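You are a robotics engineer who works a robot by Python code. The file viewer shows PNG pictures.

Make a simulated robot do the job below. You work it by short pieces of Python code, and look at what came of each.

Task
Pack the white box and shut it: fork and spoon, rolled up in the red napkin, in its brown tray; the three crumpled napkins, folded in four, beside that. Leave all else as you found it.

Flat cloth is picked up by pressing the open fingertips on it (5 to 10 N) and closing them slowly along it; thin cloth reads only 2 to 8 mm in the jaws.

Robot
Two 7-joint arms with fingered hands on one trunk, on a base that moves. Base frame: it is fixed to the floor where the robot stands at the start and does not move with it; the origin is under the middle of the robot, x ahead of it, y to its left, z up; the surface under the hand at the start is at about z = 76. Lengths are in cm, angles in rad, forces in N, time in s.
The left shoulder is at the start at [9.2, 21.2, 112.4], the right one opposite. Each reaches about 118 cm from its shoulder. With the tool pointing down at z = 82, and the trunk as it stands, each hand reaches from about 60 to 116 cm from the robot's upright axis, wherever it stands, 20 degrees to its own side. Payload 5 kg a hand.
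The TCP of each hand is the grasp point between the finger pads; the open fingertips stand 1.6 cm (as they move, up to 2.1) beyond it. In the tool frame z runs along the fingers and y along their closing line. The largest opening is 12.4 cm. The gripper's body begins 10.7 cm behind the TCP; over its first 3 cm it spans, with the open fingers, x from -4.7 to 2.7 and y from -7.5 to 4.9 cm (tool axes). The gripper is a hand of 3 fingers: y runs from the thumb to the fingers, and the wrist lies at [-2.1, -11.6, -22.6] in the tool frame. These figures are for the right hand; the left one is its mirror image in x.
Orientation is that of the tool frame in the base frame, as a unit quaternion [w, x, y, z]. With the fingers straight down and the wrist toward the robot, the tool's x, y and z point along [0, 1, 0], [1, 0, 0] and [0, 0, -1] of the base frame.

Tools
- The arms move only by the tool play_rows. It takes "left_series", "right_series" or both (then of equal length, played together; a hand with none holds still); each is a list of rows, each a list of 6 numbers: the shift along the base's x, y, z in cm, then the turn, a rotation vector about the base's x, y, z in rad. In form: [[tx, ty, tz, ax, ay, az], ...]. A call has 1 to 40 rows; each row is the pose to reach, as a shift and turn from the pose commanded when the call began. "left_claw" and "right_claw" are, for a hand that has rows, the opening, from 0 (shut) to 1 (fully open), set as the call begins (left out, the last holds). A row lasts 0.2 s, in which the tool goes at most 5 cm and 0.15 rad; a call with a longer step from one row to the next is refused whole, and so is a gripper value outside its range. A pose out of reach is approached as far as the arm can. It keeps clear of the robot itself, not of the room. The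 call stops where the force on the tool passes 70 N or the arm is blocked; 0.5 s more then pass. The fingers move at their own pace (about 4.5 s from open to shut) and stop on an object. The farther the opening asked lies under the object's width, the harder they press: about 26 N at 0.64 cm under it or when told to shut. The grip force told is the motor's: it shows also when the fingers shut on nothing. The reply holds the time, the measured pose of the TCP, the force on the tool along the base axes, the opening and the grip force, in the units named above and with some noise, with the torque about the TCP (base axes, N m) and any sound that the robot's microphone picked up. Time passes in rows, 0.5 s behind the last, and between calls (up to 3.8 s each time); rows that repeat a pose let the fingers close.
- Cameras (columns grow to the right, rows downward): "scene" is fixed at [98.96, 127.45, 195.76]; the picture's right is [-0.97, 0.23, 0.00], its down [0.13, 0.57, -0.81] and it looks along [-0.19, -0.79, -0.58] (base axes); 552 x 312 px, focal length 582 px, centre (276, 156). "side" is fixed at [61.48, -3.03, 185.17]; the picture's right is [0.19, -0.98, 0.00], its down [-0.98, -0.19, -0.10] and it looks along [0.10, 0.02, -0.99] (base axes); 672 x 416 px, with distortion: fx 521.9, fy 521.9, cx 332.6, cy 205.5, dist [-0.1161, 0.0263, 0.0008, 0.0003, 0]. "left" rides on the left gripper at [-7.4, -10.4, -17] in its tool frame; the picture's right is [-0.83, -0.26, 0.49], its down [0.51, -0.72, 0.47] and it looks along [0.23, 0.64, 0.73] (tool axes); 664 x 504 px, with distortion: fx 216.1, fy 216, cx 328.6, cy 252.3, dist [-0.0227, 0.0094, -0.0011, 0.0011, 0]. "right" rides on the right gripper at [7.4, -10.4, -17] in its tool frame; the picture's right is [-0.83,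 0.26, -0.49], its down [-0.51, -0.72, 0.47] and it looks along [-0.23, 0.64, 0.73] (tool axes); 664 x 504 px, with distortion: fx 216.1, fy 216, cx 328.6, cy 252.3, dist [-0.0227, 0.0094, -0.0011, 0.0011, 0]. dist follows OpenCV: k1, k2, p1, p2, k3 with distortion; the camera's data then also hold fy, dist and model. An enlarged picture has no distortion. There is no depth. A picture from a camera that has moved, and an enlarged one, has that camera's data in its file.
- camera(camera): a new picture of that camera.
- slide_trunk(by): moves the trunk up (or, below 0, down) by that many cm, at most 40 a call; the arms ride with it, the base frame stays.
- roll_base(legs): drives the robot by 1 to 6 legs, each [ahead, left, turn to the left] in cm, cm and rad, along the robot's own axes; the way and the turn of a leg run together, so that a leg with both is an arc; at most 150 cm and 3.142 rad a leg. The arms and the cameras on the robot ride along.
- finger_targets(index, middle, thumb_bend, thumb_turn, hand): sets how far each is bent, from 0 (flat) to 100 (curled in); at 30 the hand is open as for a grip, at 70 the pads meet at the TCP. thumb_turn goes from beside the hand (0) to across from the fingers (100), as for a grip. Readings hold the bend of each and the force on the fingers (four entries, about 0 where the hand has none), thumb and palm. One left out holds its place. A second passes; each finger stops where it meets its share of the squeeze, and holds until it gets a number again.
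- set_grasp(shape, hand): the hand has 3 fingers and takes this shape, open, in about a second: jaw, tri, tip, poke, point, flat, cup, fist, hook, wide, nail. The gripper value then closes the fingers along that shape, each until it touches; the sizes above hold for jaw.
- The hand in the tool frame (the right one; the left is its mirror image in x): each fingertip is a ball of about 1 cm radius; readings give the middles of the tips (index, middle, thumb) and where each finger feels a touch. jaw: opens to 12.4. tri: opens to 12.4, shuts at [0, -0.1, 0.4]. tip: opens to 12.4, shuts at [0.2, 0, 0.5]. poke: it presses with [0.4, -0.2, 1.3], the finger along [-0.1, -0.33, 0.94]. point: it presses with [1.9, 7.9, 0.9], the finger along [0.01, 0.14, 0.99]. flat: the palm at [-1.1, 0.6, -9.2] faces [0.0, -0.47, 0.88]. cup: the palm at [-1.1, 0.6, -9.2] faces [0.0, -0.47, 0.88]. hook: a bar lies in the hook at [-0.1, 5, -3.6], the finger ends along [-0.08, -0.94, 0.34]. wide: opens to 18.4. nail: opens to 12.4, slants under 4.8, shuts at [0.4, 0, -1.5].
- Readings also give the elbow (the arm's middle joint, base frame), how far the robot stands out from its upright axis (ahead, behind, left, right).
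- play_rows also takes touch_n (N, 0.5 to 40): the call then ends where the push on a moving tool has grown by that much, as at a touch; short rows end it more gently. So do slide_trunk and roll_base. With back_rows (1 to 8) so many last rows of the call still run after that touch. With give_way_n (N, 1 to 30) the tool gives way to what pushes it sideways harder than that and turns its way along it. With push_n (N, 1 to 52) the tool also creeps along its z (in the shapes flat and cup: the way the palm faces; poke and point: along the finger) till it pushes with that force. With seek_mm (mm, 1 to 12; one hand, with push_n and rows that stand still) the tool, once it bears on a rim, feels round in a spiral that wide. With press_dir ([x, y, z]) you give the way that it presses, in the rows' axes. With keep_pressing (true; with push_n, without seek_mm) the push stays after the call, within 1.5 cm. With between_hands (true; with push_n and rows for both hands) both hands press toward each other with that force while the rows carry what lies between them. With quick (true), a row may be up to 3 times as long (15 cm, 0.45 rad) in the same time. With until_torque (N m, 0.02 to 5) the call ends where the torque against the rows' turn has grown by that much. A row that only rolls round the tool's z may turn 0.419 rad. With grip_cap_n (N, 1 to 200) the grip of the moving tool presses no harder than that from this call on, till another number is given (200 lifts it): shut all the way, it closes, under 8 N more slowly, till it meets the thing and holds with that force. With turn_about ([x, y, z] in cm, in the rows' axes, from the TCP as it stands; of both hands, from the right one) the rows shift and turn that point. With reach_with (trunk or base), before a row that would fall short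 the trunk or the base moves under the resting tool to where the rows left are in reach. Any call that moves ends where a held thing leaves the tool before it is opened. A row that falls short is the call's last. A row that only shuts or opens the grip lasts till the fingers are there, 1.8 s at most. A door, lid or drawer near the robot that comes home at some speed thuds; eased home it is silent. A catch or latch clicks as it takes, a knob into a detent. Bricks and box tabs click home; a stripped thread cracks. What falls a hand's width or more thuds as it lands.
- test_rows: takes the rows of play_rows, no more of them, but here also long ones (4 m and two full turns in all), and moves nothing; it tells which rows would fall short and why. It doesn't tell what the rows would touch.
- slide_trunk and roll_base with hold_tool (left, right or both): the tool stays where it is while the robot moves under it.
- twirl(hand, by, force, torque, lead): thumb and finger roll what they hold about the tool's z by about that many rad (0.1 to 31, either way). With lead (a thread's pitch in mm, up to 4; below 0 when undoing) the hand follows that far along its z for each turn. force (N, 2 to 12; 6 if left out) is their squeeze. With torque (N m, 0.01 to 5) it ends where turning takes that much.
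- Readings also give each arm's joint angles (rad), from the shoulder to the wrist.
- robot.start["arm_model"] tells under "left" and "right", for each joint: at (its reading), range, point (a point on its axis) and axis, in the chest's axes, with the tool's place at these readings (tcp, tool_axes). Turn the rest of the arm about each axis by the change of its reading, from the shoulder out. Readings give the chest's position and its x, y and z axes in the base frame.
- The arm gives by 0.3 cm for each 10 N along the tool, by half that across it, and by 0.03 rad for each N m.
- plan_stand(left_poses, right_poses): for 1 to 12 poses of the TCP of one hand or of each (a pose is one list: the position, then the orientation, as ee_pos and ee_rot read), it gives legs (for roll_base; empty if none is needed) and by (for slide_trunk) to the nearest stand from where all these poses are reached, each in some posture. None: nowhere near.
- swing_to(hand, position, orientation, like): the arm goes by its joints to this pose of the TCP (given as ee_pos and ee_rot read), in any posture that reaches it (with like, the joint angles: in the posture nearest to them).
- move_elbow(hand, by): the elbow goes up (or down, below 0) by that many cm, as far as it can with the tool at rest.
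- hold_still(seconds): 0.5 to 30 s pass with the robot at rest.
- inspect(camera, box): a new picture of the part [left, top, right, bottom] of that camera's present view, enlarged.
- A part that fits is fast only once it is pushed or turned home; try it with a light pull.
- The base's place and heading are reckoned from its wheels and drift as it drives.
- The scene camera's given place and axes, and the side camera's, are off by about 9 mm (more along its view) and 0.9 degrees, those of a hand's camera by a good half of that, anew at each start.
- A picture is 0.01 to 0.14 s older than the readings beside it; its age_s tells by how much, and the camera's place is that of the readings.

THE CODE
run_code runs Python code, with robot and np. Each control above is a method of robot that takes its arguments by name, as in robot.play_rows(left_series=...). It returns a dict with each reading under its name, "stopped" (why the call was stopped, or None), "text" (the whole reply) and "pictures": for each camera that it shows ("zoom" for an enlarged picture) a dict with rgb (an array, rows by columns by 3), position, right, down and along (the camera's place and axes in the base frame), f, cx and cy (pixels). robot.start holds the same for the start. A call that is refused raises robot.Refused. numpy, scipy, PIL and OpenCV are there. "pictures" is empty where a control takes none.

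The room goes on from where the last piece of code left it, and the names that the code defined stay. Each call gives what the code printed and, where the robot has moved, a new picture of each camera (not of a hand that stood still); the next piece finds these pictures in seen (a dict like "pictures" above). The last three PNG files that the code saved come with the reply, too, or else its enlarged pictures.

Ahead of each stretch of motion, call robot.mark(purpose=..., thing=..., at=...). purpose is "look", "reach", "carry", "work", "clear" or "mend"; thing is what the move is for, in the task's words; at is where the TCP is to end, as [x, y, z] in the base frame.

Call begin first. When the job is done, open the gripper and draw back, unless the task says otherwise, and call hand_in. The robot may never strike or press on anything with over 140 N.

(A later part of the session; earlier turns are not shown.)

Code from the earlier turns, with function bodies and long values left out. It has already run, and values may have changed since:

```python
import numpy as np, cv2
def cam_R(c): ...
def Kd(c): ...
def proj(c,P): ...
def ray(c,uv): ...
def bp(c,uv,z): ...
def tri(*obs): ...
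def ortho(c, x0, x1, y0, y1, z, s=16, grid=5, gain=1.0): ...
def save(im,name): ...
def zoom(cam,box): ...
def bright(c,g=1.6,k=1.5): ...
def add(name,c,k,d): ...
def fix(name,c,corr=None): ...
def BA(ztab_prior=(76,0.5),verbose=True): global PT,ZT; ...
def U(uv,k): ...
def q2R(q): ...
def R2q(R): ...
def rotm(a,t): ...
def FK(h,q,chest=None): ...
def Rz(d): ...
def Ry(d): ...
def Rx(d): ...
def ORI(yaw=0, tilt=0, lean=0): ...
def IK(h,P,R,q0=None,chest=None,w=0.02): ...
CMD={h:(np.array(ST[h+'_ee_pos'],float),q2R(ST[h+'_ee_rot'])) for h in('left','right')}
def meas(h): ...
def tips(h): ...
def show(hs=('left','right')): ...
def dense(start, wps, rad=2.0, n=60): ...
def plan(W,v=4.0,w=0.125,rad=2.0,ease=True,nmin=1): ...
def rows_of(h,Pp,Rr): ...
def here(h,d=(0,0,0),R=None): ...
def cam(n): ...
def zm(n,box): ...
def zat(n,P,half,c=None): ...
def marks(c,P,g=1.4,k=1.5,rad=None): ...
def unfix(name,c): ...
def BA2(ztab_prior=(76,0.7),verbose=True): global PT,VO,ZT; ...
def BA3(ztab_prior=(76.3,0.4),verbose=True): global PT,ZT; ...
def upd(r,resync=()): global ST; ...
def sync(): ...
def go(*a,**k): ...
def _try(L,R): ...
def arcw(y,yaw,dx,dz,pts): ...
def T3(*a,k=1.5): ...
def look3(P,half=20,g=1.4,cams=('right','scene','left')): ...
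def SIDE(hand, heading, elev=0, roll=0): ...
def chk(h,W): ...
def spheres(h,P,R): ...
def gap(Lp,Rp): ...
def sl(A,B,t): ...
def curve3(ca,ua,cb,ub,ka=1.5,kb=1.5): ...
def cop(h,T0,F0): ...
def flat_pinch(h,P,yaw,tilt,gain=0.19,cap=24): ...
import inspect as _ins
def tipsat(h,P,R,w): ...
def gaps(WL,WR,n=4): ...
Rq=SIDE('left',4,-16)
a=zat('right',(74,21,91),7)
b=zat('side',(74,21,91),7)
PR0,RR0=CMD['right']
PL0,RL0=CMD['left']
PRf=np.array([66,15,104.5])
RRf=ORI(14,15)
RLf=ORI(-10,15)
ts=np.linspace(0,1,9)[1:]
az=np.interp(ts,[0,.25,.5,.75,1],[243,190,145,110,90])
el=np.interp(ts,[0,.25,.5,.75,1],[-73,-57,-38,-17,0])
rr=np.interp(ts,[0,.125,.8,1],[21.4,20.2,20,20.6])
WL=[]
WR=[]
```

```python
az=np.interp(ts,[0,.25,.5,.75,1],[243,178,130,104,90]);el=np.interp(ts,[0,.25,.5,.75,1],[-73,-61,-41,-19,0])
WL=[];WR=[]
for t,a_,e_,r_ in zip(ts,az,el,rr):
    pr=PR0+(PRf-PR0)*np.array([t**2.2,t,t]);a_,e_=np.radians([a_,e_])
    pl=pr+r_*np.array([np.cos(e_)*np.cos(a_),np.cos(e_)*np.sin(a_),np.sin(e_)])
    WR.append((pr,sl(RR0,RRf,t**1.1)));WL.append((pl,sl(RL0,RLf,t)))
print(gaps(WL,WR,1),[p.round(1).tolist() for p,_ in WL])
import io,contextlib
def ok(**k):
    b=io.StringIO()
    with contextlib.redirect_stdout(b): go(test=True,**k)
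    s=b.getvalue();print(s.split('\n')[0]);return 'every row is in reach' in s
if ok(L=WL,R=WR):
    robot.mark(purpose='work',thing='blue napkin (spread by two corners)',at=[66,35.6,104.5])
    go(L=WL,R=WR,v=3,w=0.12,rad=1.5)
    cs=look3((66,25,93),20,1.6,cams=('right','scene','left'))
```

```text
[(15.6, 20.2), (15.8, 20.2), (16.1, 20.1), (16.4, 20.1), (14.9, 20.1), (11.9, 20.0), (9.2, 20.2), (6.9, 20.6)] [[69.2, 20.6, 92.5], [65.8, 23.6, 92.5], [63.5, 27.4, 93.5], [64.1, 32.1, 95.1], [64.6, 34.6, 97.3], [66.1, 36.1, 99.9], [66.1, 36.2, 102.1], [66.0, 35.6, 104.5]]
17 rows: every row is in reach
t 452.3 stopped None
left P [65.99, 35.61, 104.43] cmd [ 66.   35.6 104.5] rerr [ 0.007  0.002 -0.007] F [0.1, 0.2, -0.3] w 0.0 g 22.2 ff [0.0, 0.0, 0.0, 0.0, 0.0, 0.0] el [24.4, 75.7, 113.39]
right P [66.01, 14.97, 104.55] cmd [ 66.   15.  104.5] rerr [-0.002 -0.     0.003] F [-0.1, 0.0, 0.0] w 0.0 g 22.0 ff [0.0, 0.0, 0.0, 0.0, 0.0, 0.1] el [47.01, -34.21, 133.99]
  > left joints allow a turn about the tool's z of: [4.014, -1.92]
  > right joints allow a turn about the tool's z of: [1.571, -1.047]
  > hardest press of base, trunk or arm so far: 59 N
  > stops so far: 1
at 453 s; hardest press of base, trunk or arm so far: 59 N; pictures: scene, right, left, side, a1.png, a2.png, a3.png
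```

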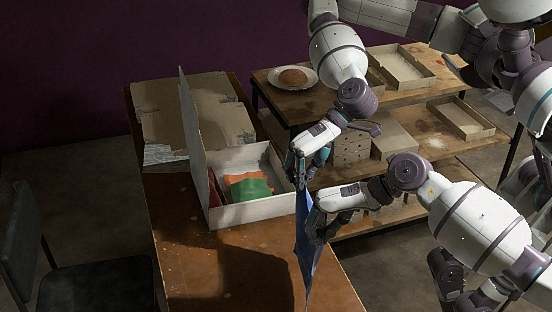

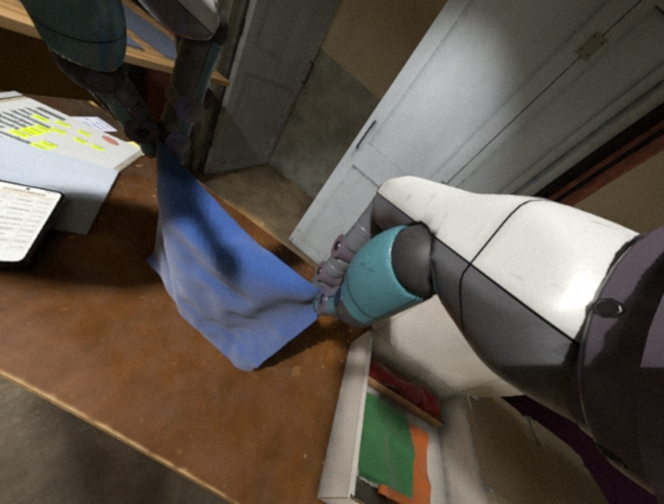

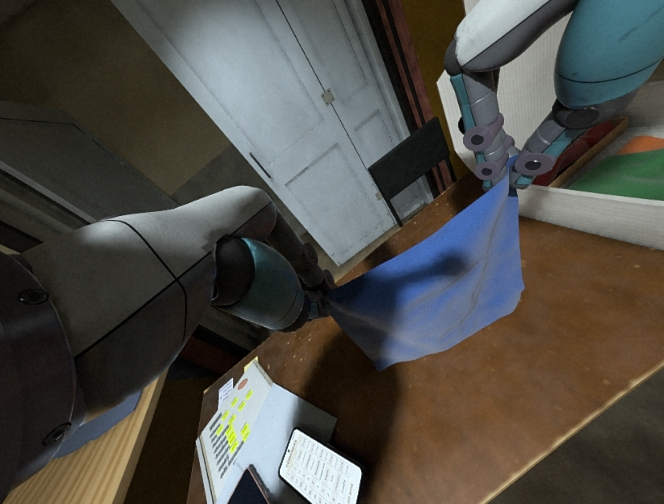

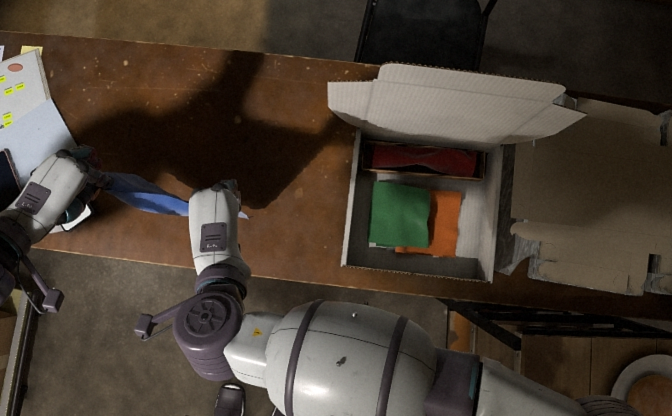

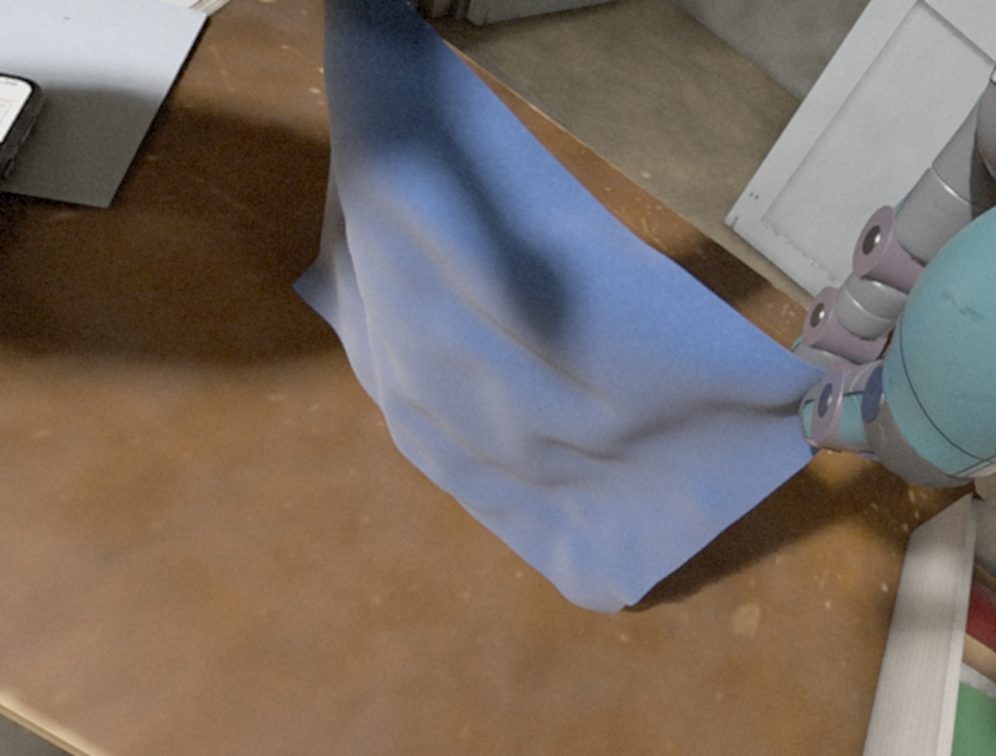

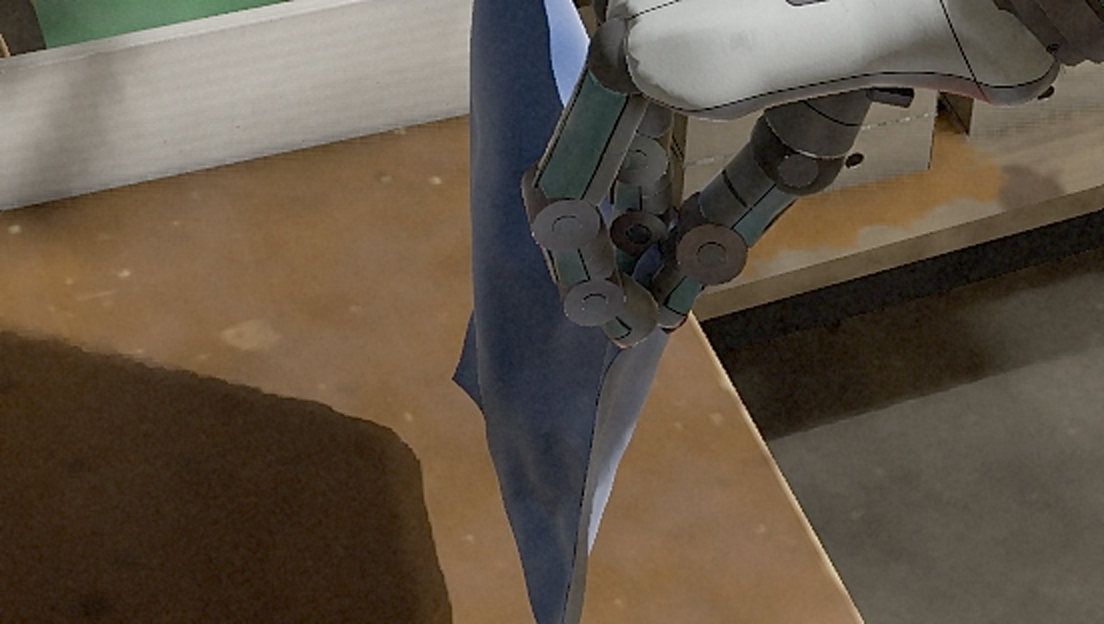

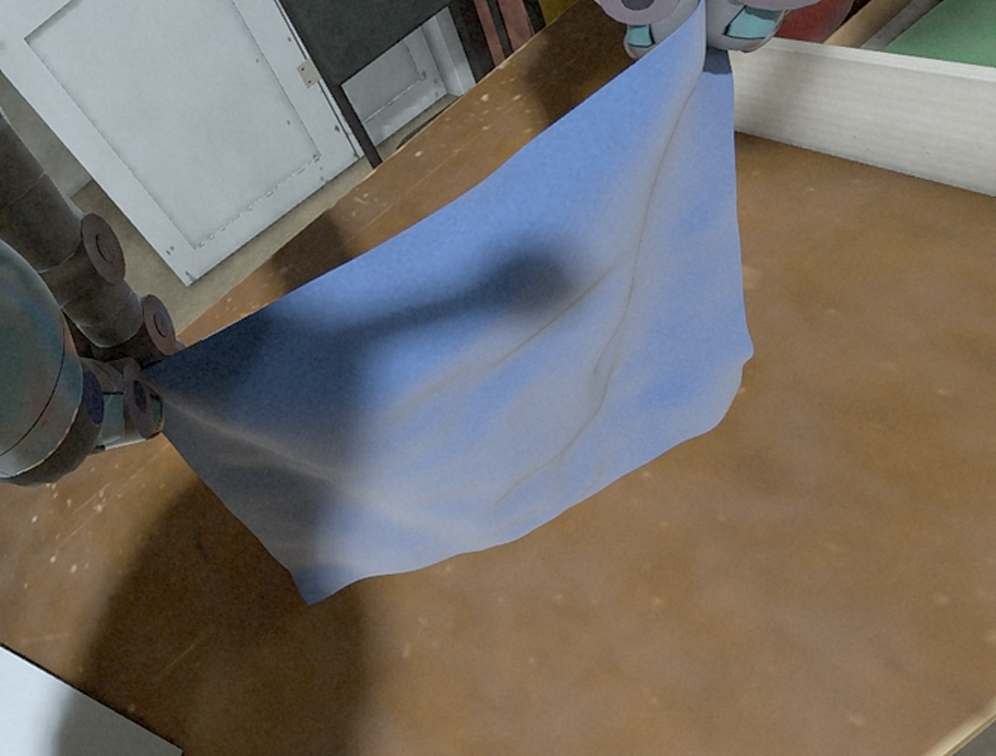

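```python
cr,csn,cl=cs
print('LB',tri((cr,U((293,287),1.5)),(cl,U((308,604),1.5))))
print('RB',tri((cr,U((632,606),1.5)),(csn,U((452,379),2))))
E=curve3(cr,[(293,287),(340,335),(365,390),(400,447),(455,497),(520,555),(570,600),(600,611),(622,608)],cl,[(308,604),(360,578),(430,565),(520,538),(610,490),(710,432),(738,395),(744,365),(753,350)])
print('top');E=curve3(cr,[(440,35),(520,120),(600,205),(680,267),(760,330)],cl,[(170,355),(300,287),(400,232),(480,182),(560,115),(640,58),(690,10)])
a=zat('scene',(66,22,83),10);save(bright(a,1.8,2),'a1.png')
```

```text
LB (array([68.77, 38.79, 82.18]), [array([-6. ,  3.6]), array([-3. , -5.6])])
RB (array([67.51, 14.45, 80.54]), [array([-9.8,  3.4]), array([-7.6, -5.7])])
(293, 287) [68.77 38.79 82.18] [308. 604.] 7.0
(340, 335) [75.9  42.05 67.72] [308. 604.] 4.1
(365, 390) [72.36 35.8  71.97] [379. 575.] 0.1
(400, 447) [72.95 32.55 67.6 ] [433. 564.] 0.1
(455, 497) [83.68 31.86 42.62] [448. 559.] 0.1
(520, 555) [132.85  29.69 -71.22] [464. 555.] 0.1
(570, 600) [-577.55   64.93 1575.73] [478. 551.] 0.1
(600, 611) [ -8.05  27.93 249.68] [445. 560.] 0.1
(622, 608) [ 17.34  25.02 189.05] [401. 570.] 0.1
top
(440, 35) [ 70.05  35.07 101.14] [170. 355.] 4.4
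(520, 120) [79.98 37.11 91.99] [174. 353.] 0.1
(600, 205) [82.4  31.53 88.59] [257. 309.] 0.0
(680, 267) [145.68  38.5   31.25] [233. 322.] 0.1
(760, 330) [-52.91  17.38 211.38] [213. 333.] 0.1
at 453 s; hardest press of base, trunk or arm so far: 59 N; pictures: a1.png
```

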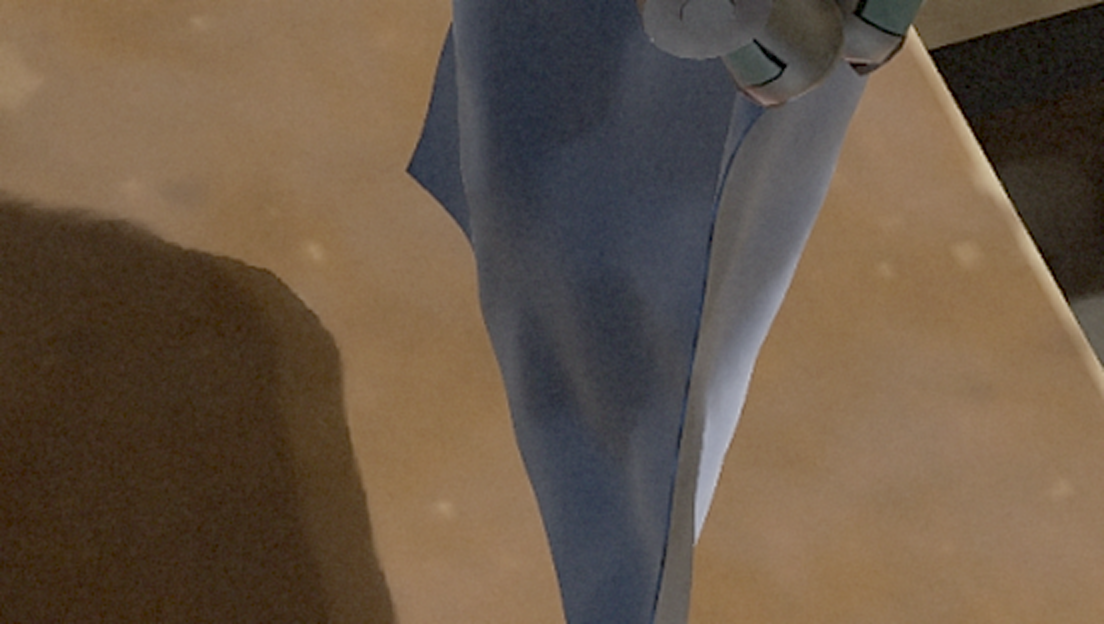

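```python
a=zat('scene',(67,36,83),10);save(bright(a,1.8,2),'a1.png')
b=zat('side',(66,26,90),18);save(bright(b,1.8,1.5),'a2.png')
```

```text
at 453 s; hardest press of base, trunk or arm so far: 59 N; pictures: a1.png, a2.png
```

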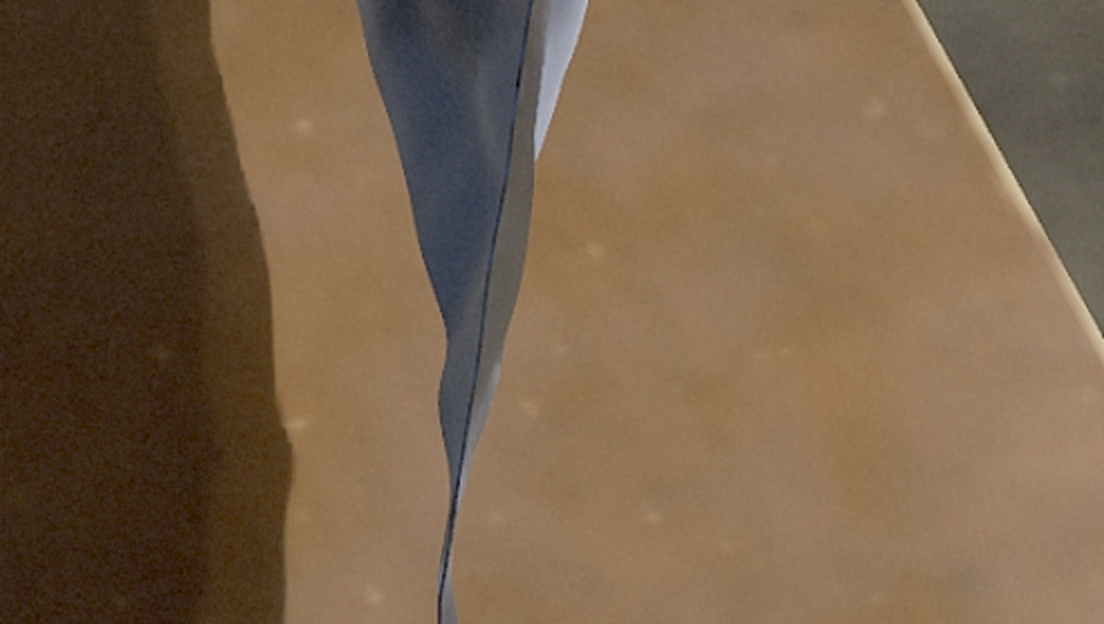

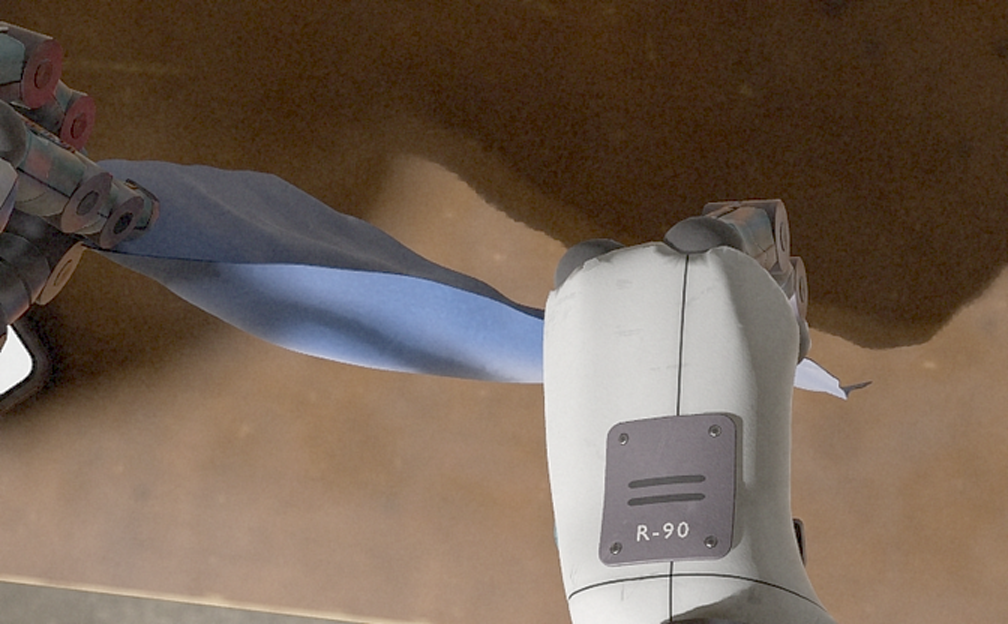

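```python
print(tri((cr,U((632,606),1.5)),(b,U((871,382),1.5))))
path=[(66.6,100.6,13),(71,98.8,10),(75.2,96.2,7),(79.3,92,4),(82.5,86.8,2)]
WL=[((x,35.6,z),ORI(-10,t)) for x,z,t in path]
WR=[((x+.5,15,z+dz),ORI(14,t)) for (x,z,t),dz in zip(path,[1.3,1.3,1.2,1.0,.8])]
print(gaps(WL,WR,1))
if ok(L=WL,R=WR):
    robot.mark(purpose='work',thing='blue napkin (first fold)',at=[82.5,35.6,86.8])
    go(L=WL,R=WR,v=1.8,rad=2)
    cs=look3((74,25,78),20,1.6,cams=('right','side','left'))
```

```text
(array([66.67, 14.01, 83.29]), [array([1.1, 4.3]), array([-3.8, -3.7])])
[(6.8, 20.6), (6.5, 20.6), (6.1, 20.6), (5.8, 20.6), (5.5, 20.6)]
8 rows: every row is in reach
t 457.1 stopped None
left P [82.54, 35.57, 86.78] cmd [82.5 35.6 86.8] rerr [-0.004  0.003  0.003] F [0.5, 0.1, -0.2] w 0.0 g 22.6 ff [0.1, 0.0, 0.0, 0.0, 0.0, 0.1] el [35.02, 65.7, 105.3]
right P [83.0, 15.02, 87.53] cmd [83.  15.  87.6] rerr [ 0.003 -0.    -0.   ] F [0.0, 0.1, -0.3] w 0.0 g 22.5 ff [0.1, 0.1, 0.1, 0.0, 0.0, 0.0] el [51.7, -26.19, 126.11]
  > left joints allow a turn about the tool's z of: [3.316, -2.443]
  > right joints allow a turn about the tool's z of: [2.443, -0.524]
  > hardest press of base, trunk or arm so far: 59 N
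  > stops so far: 1
at 457 s; hardest press of base, trunk or arm so far: 59 N; pictures: scene, right, left, side, a1.png, a2.png, a3.png
```

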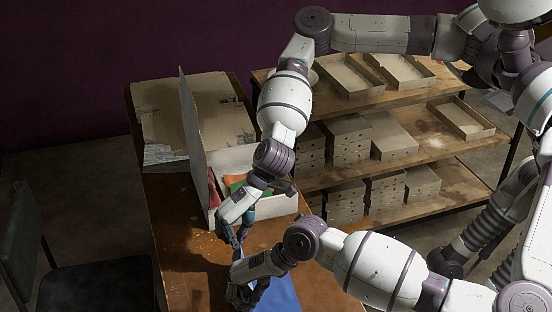

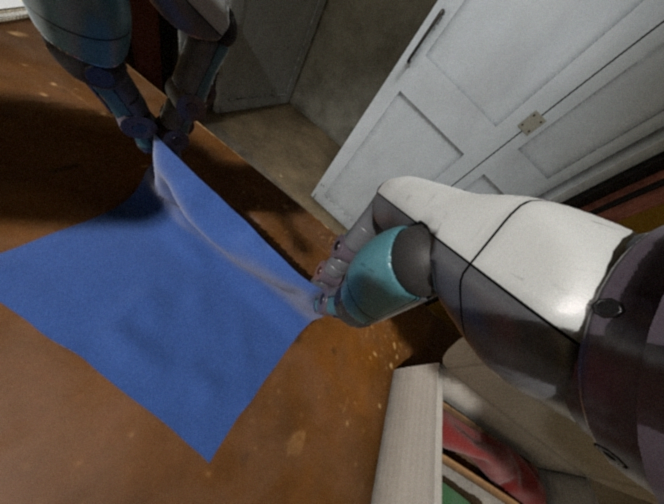

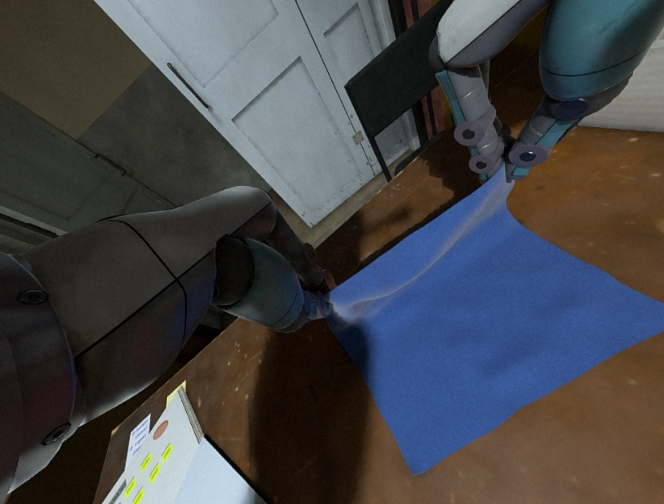

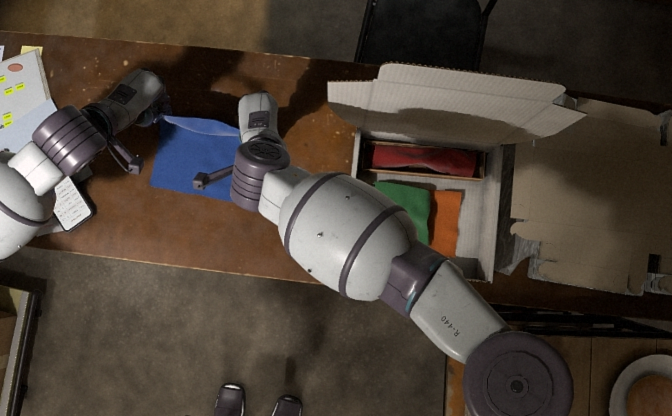

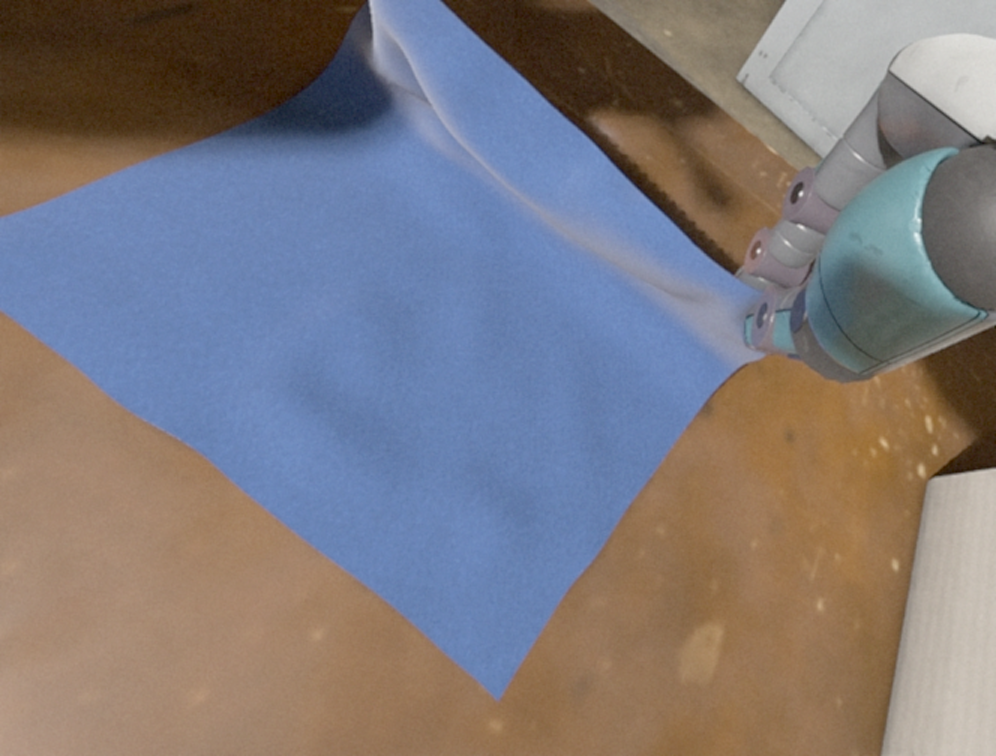

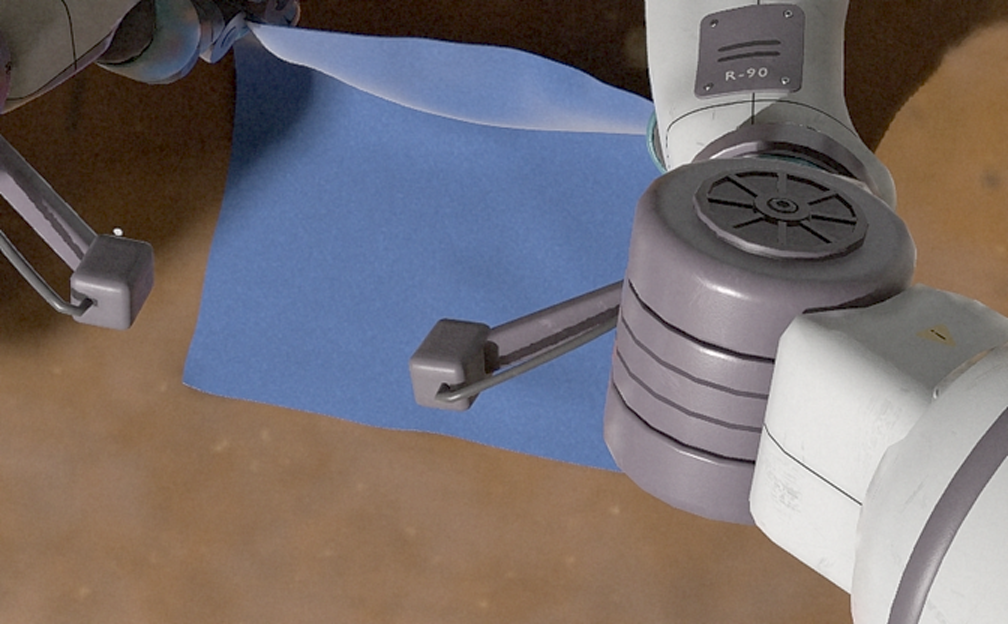

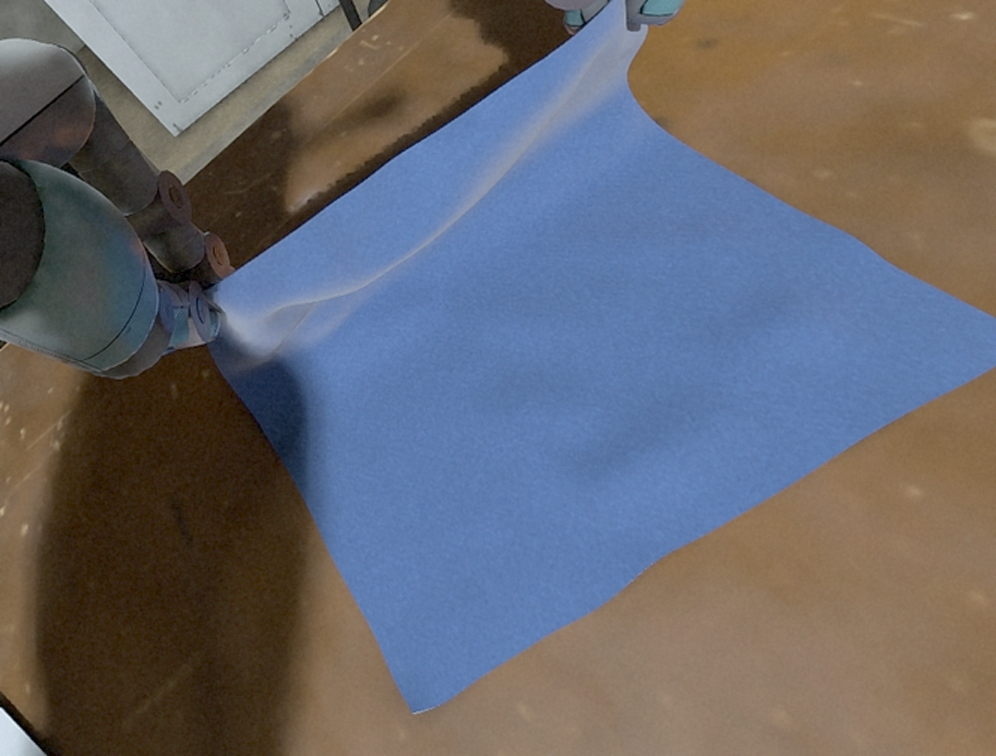

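```python
cr,csd,cl=cs
print('RB right cam',bp(cr,U((498,699),1.5),76.5),'LB left cam',bp(cl,U((414,712),1.5),76.0),'LB side',bp(csd,U((183,384),1.5),76.2), 'edge side',bp(csd,U((615,470),1.5),76.2))
print(tri((cl,U((414,712),1.5)),(csd,U((183,384),1.5))))
print('edge right cam',bp(cr,U([(0,310),(125,405),(200,452),(380,598)],1.5),76.5).round(1))
print('edge left cam',bp(cl,U([(600,605),(665,555),(850,445),(996,367)],1.5),76.0).round(1))
print('right side edge',bp(cr,U([(570,590),(660,460)],1.5),76.5).round(1),'left side edge',bp(cl,U([(370,615),(300,490)],1.5),76.0).round(1))
```

```text
RB right cam [[68.95930494 13.34940774 76.5       ]] LB left cam [[68.45845495 38.45051573 76.        ]] LB side [[68.74542206 38.35662958 76.2       ]] edge side [[68.85869082 20.02208996 76.2       ]]
(array([68.61, 37.85, 77.72]), [array([ 0.6, -1.6]), array([-1.3,  0.3])])
edge right cam [[69.  35.5 76.5]
 [69.1 30.3 76.5]
 [69.3 27.4 76.5]
 [69.1 19.1 76.5]]
edge left cam [[68.3 30.2 76. ]
 [68.6 27.3 76. ]
 [68.5 20.  76. ]
 [68.3 14.9 76. ]]
right side edge [[72.6 13.4 76.5]
 [78.8 13.2 76.5]] left side edge [[71.5 38.3 76. ]
 [77.  38.7 76. ]]
at 457 s; hardest press of base, trunk or arm so far: 59 N; pictures: none, as the robot has not moved
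```

```python
path=[(80,86.2,10),(76.5,84.6,20),(73.5,81.7,30),(72.1,79.2,35)]
WL=[((x,35.85,z),ORI(-10,t)) for x,z,t in path]
WR=[((x+.5,15.1,z+.6),ORI(14,t)) for (x,z,t) in path]
print(gaps(WL,WR,1))
if ok(L=WL,R=WR):
    robot.mark(purpose='work',thing='blue napkin (first fold)',at=[72.1,35.85,79.2])
    go(L=WL,R=WR,v=1.8,rad=2)
    cs=look3((74,25,78),20,1.6,cams=('right','side','left'))
```

```text
[(6.6, 20.8), (7.6, 20.8), (8.4, 20.8), (8.7, 20.8)]
6 rows: every row is in reach
t 459.5 stopped None
left P [72.14, 35.88, 79.25] cmd [72.1  35.85 79.2 ] rerr [ 0.002 -0.002  0.004] F [-0.1, 0.1, -0.1] w 0.0 g 21.7 ff [0.1, 0.1, 0.1, 0.0, 0.0, 0.0] el [16.21, 69.4, 96.1]
right P [72.58, 15.1, 79.86] cmd [72.6 15.1 79.8] rerr [-0.     0.003  0.001] F [0.1, 0.3, 0.0] w 0.0 g 22.4 ff [0.1, 0.0, 0.1, 0.1, 0.0, 0.1] el [46.71, -31.78, 111.5]
  > left joints allow a turn about the tool's z of: [5.061, -2.967]
  > right joints allow a turn about the tool's z of: [1.92, -5.76]
  > hardest press of base, trunk or arm so far: 59 N
  > stops so far: 1
at 460 s; hardest press of base, trunk or arm so far: 59 N; pictures: scene, right, left, side, a1.png, a2.png, a3.png
```

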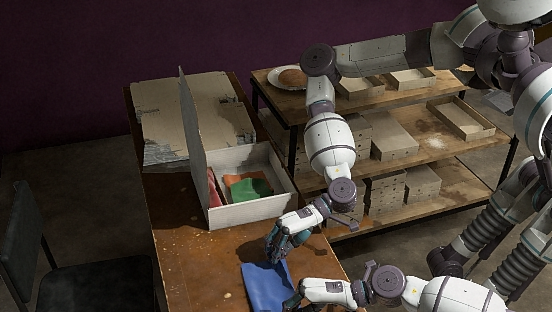

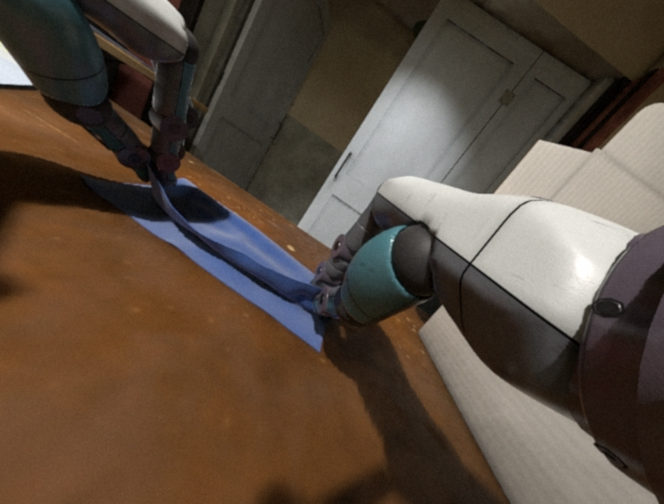

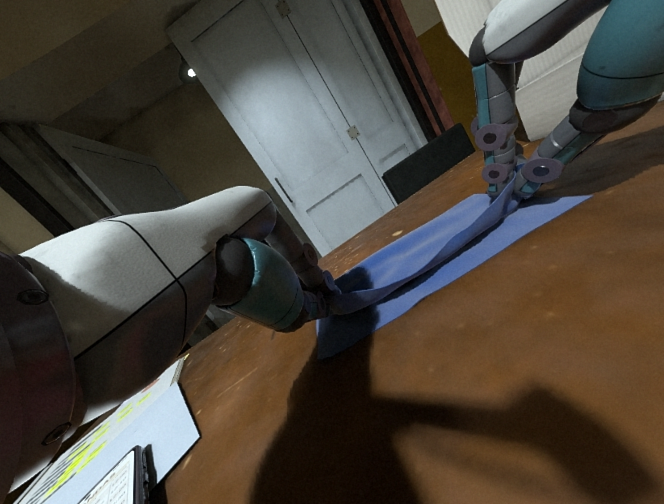

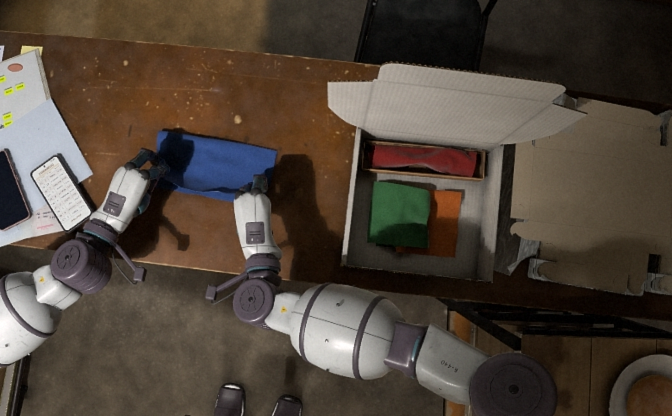

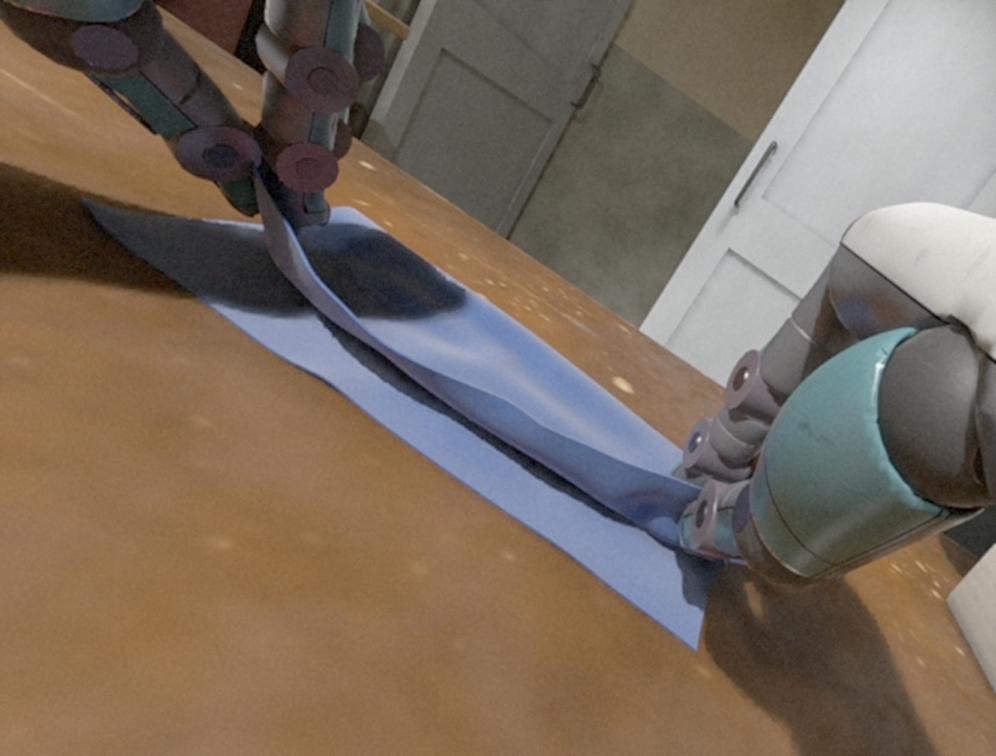

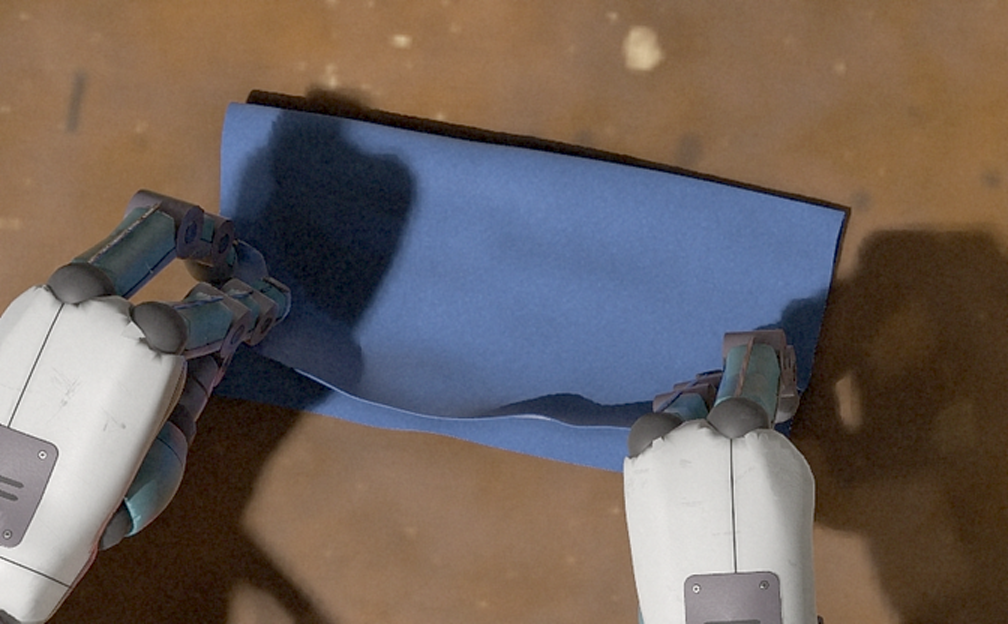

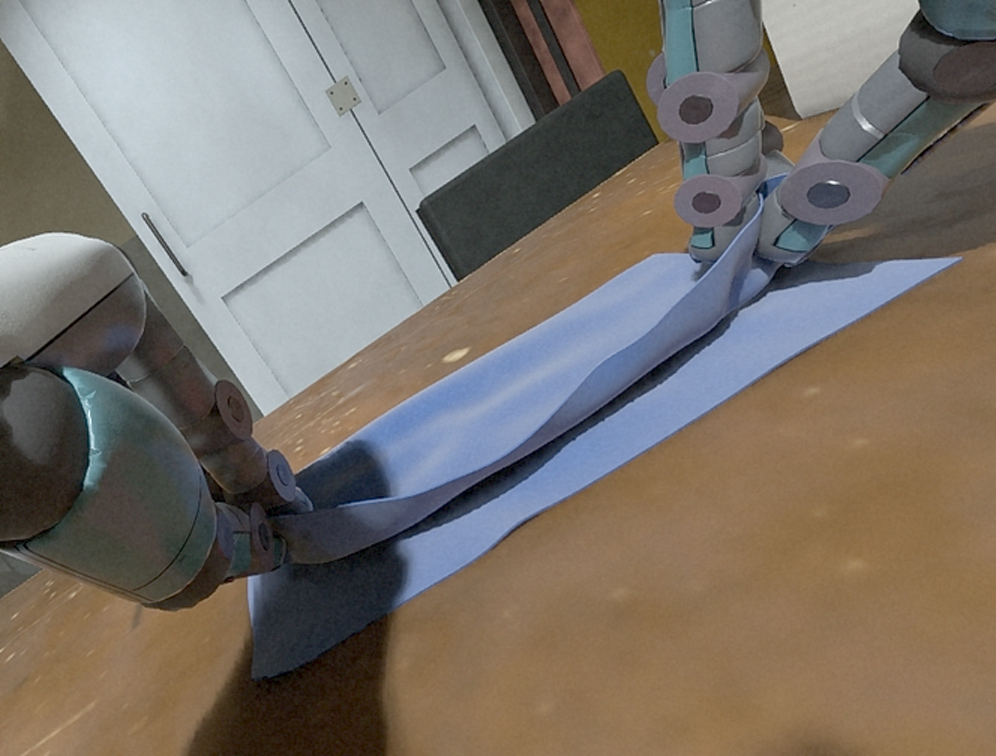

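```python
cr,csd,cl=cs
print(bp(csd,U([(230,102),(540,152),(845,210)],1.5),77.0).round(1),bp(csd,U([(222,398),(430,434),(620,470)],1.5),76.2).round(1))
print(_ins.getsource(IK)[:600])
```

```text
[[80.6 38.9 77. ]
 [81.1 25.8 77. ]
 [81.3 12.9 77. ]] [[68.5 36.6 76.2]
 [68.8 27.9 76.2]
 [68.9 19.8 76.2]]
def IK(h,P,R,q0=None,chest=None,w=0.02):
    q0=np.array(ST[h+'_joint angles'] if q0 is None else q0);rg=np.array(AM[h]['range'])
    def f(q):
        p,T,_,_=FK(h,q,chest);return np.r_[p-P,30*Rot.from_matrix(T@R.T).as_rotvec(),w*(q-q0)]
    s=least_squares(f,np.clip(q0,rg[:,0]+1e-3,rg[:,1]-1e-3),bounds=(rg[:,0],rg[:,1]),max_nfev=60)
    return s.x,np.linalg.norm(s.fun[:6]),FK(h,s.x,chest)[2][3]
at 460 s; hardest press of base, trunk or arm so far: 59 N; pictures: none, as the robot has not moved
```

```python
robot.mark(purpose='clear',thing='blue napkin',at=[66,44,92])
go(L=[here('left',(-.5,0,.5))],R=[here('right',(-.5,0,.5))],lc=3,rc=3,nmin=4,quiet=True)
robot.mark(purpose='reach',thing='blue napkin (middle of the strip)',at=[74.9,25.8,85])
WL=[((69.3,36.5,83.5),ORI(-11,32)),((67,42,89),ORI(-25,25)),((68,46,93),ORI(-35,20))]
WR=[((70,15.2,84),ORI(17,32)),((72,19.5,86.5),ORI(55,15)),((74.9,25,85),ORI(90,0.7))]
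print(gaps(WL,WR,2))
if ok(L=WL,R=WR):
    go(L=WL,R=WR,lc=3,rc=5.5,v=3,rad=2)
    a=zat('side',(75,26,77),18);save(ortho(a,64,86,9,43,76.4,s=30,gain=1.5),'a1.png')
    b=zat('right',(75,26,77),15);save(bright(b,1.6,1.5),'a2.png')
    c=zat('left',(75,26,77),15);save(bright(c,1.6,1.5),'a3.png')
```

```text
[(9.5, 21.0), (10.4, 21.3), (15.7, 22.1), (15.4, 23.2), (14.0, 23.2), (13.4, 23.5)]
14 rows: every row is in reach
t 463.9 stopped None
left P [67.98, 46.09, 92.95] cmd [68. 46. 93.] rerr [-0.003  0.001 -0.002] F [0.1, 0.0, 0.1] w 3.04 g 0.1 ff [0.0, 0.0, 0.0, 0.0, 0.1, 0.0] el [16.3, 79.6, 120.0]
right P [74.88, 25.0, 85.01] cmd [74.9 25.  85. ] rerr [0.002 0.004 0.   ] F [-0.1, 0.3, 0.3] w 5.44 g 0.1 ff [0.0, 0.0, 0.0, 0.1, 0.0, 0.0] el [53.6, -10.7, 136.39]
  > left joints allow a turn about the tool's z of: [0.0, 0.0]
  > right joints allow a turn about the tool's z of: [0.349, -5.585]
  > hardest press of base, trunk or arm so far: 59 N
  > stops so far: 1
at 464 s; hardest press of base, trunk or arm so far: 59 N; pictures: scene, right, left, side, a1.png, a2.png, a3.png
```

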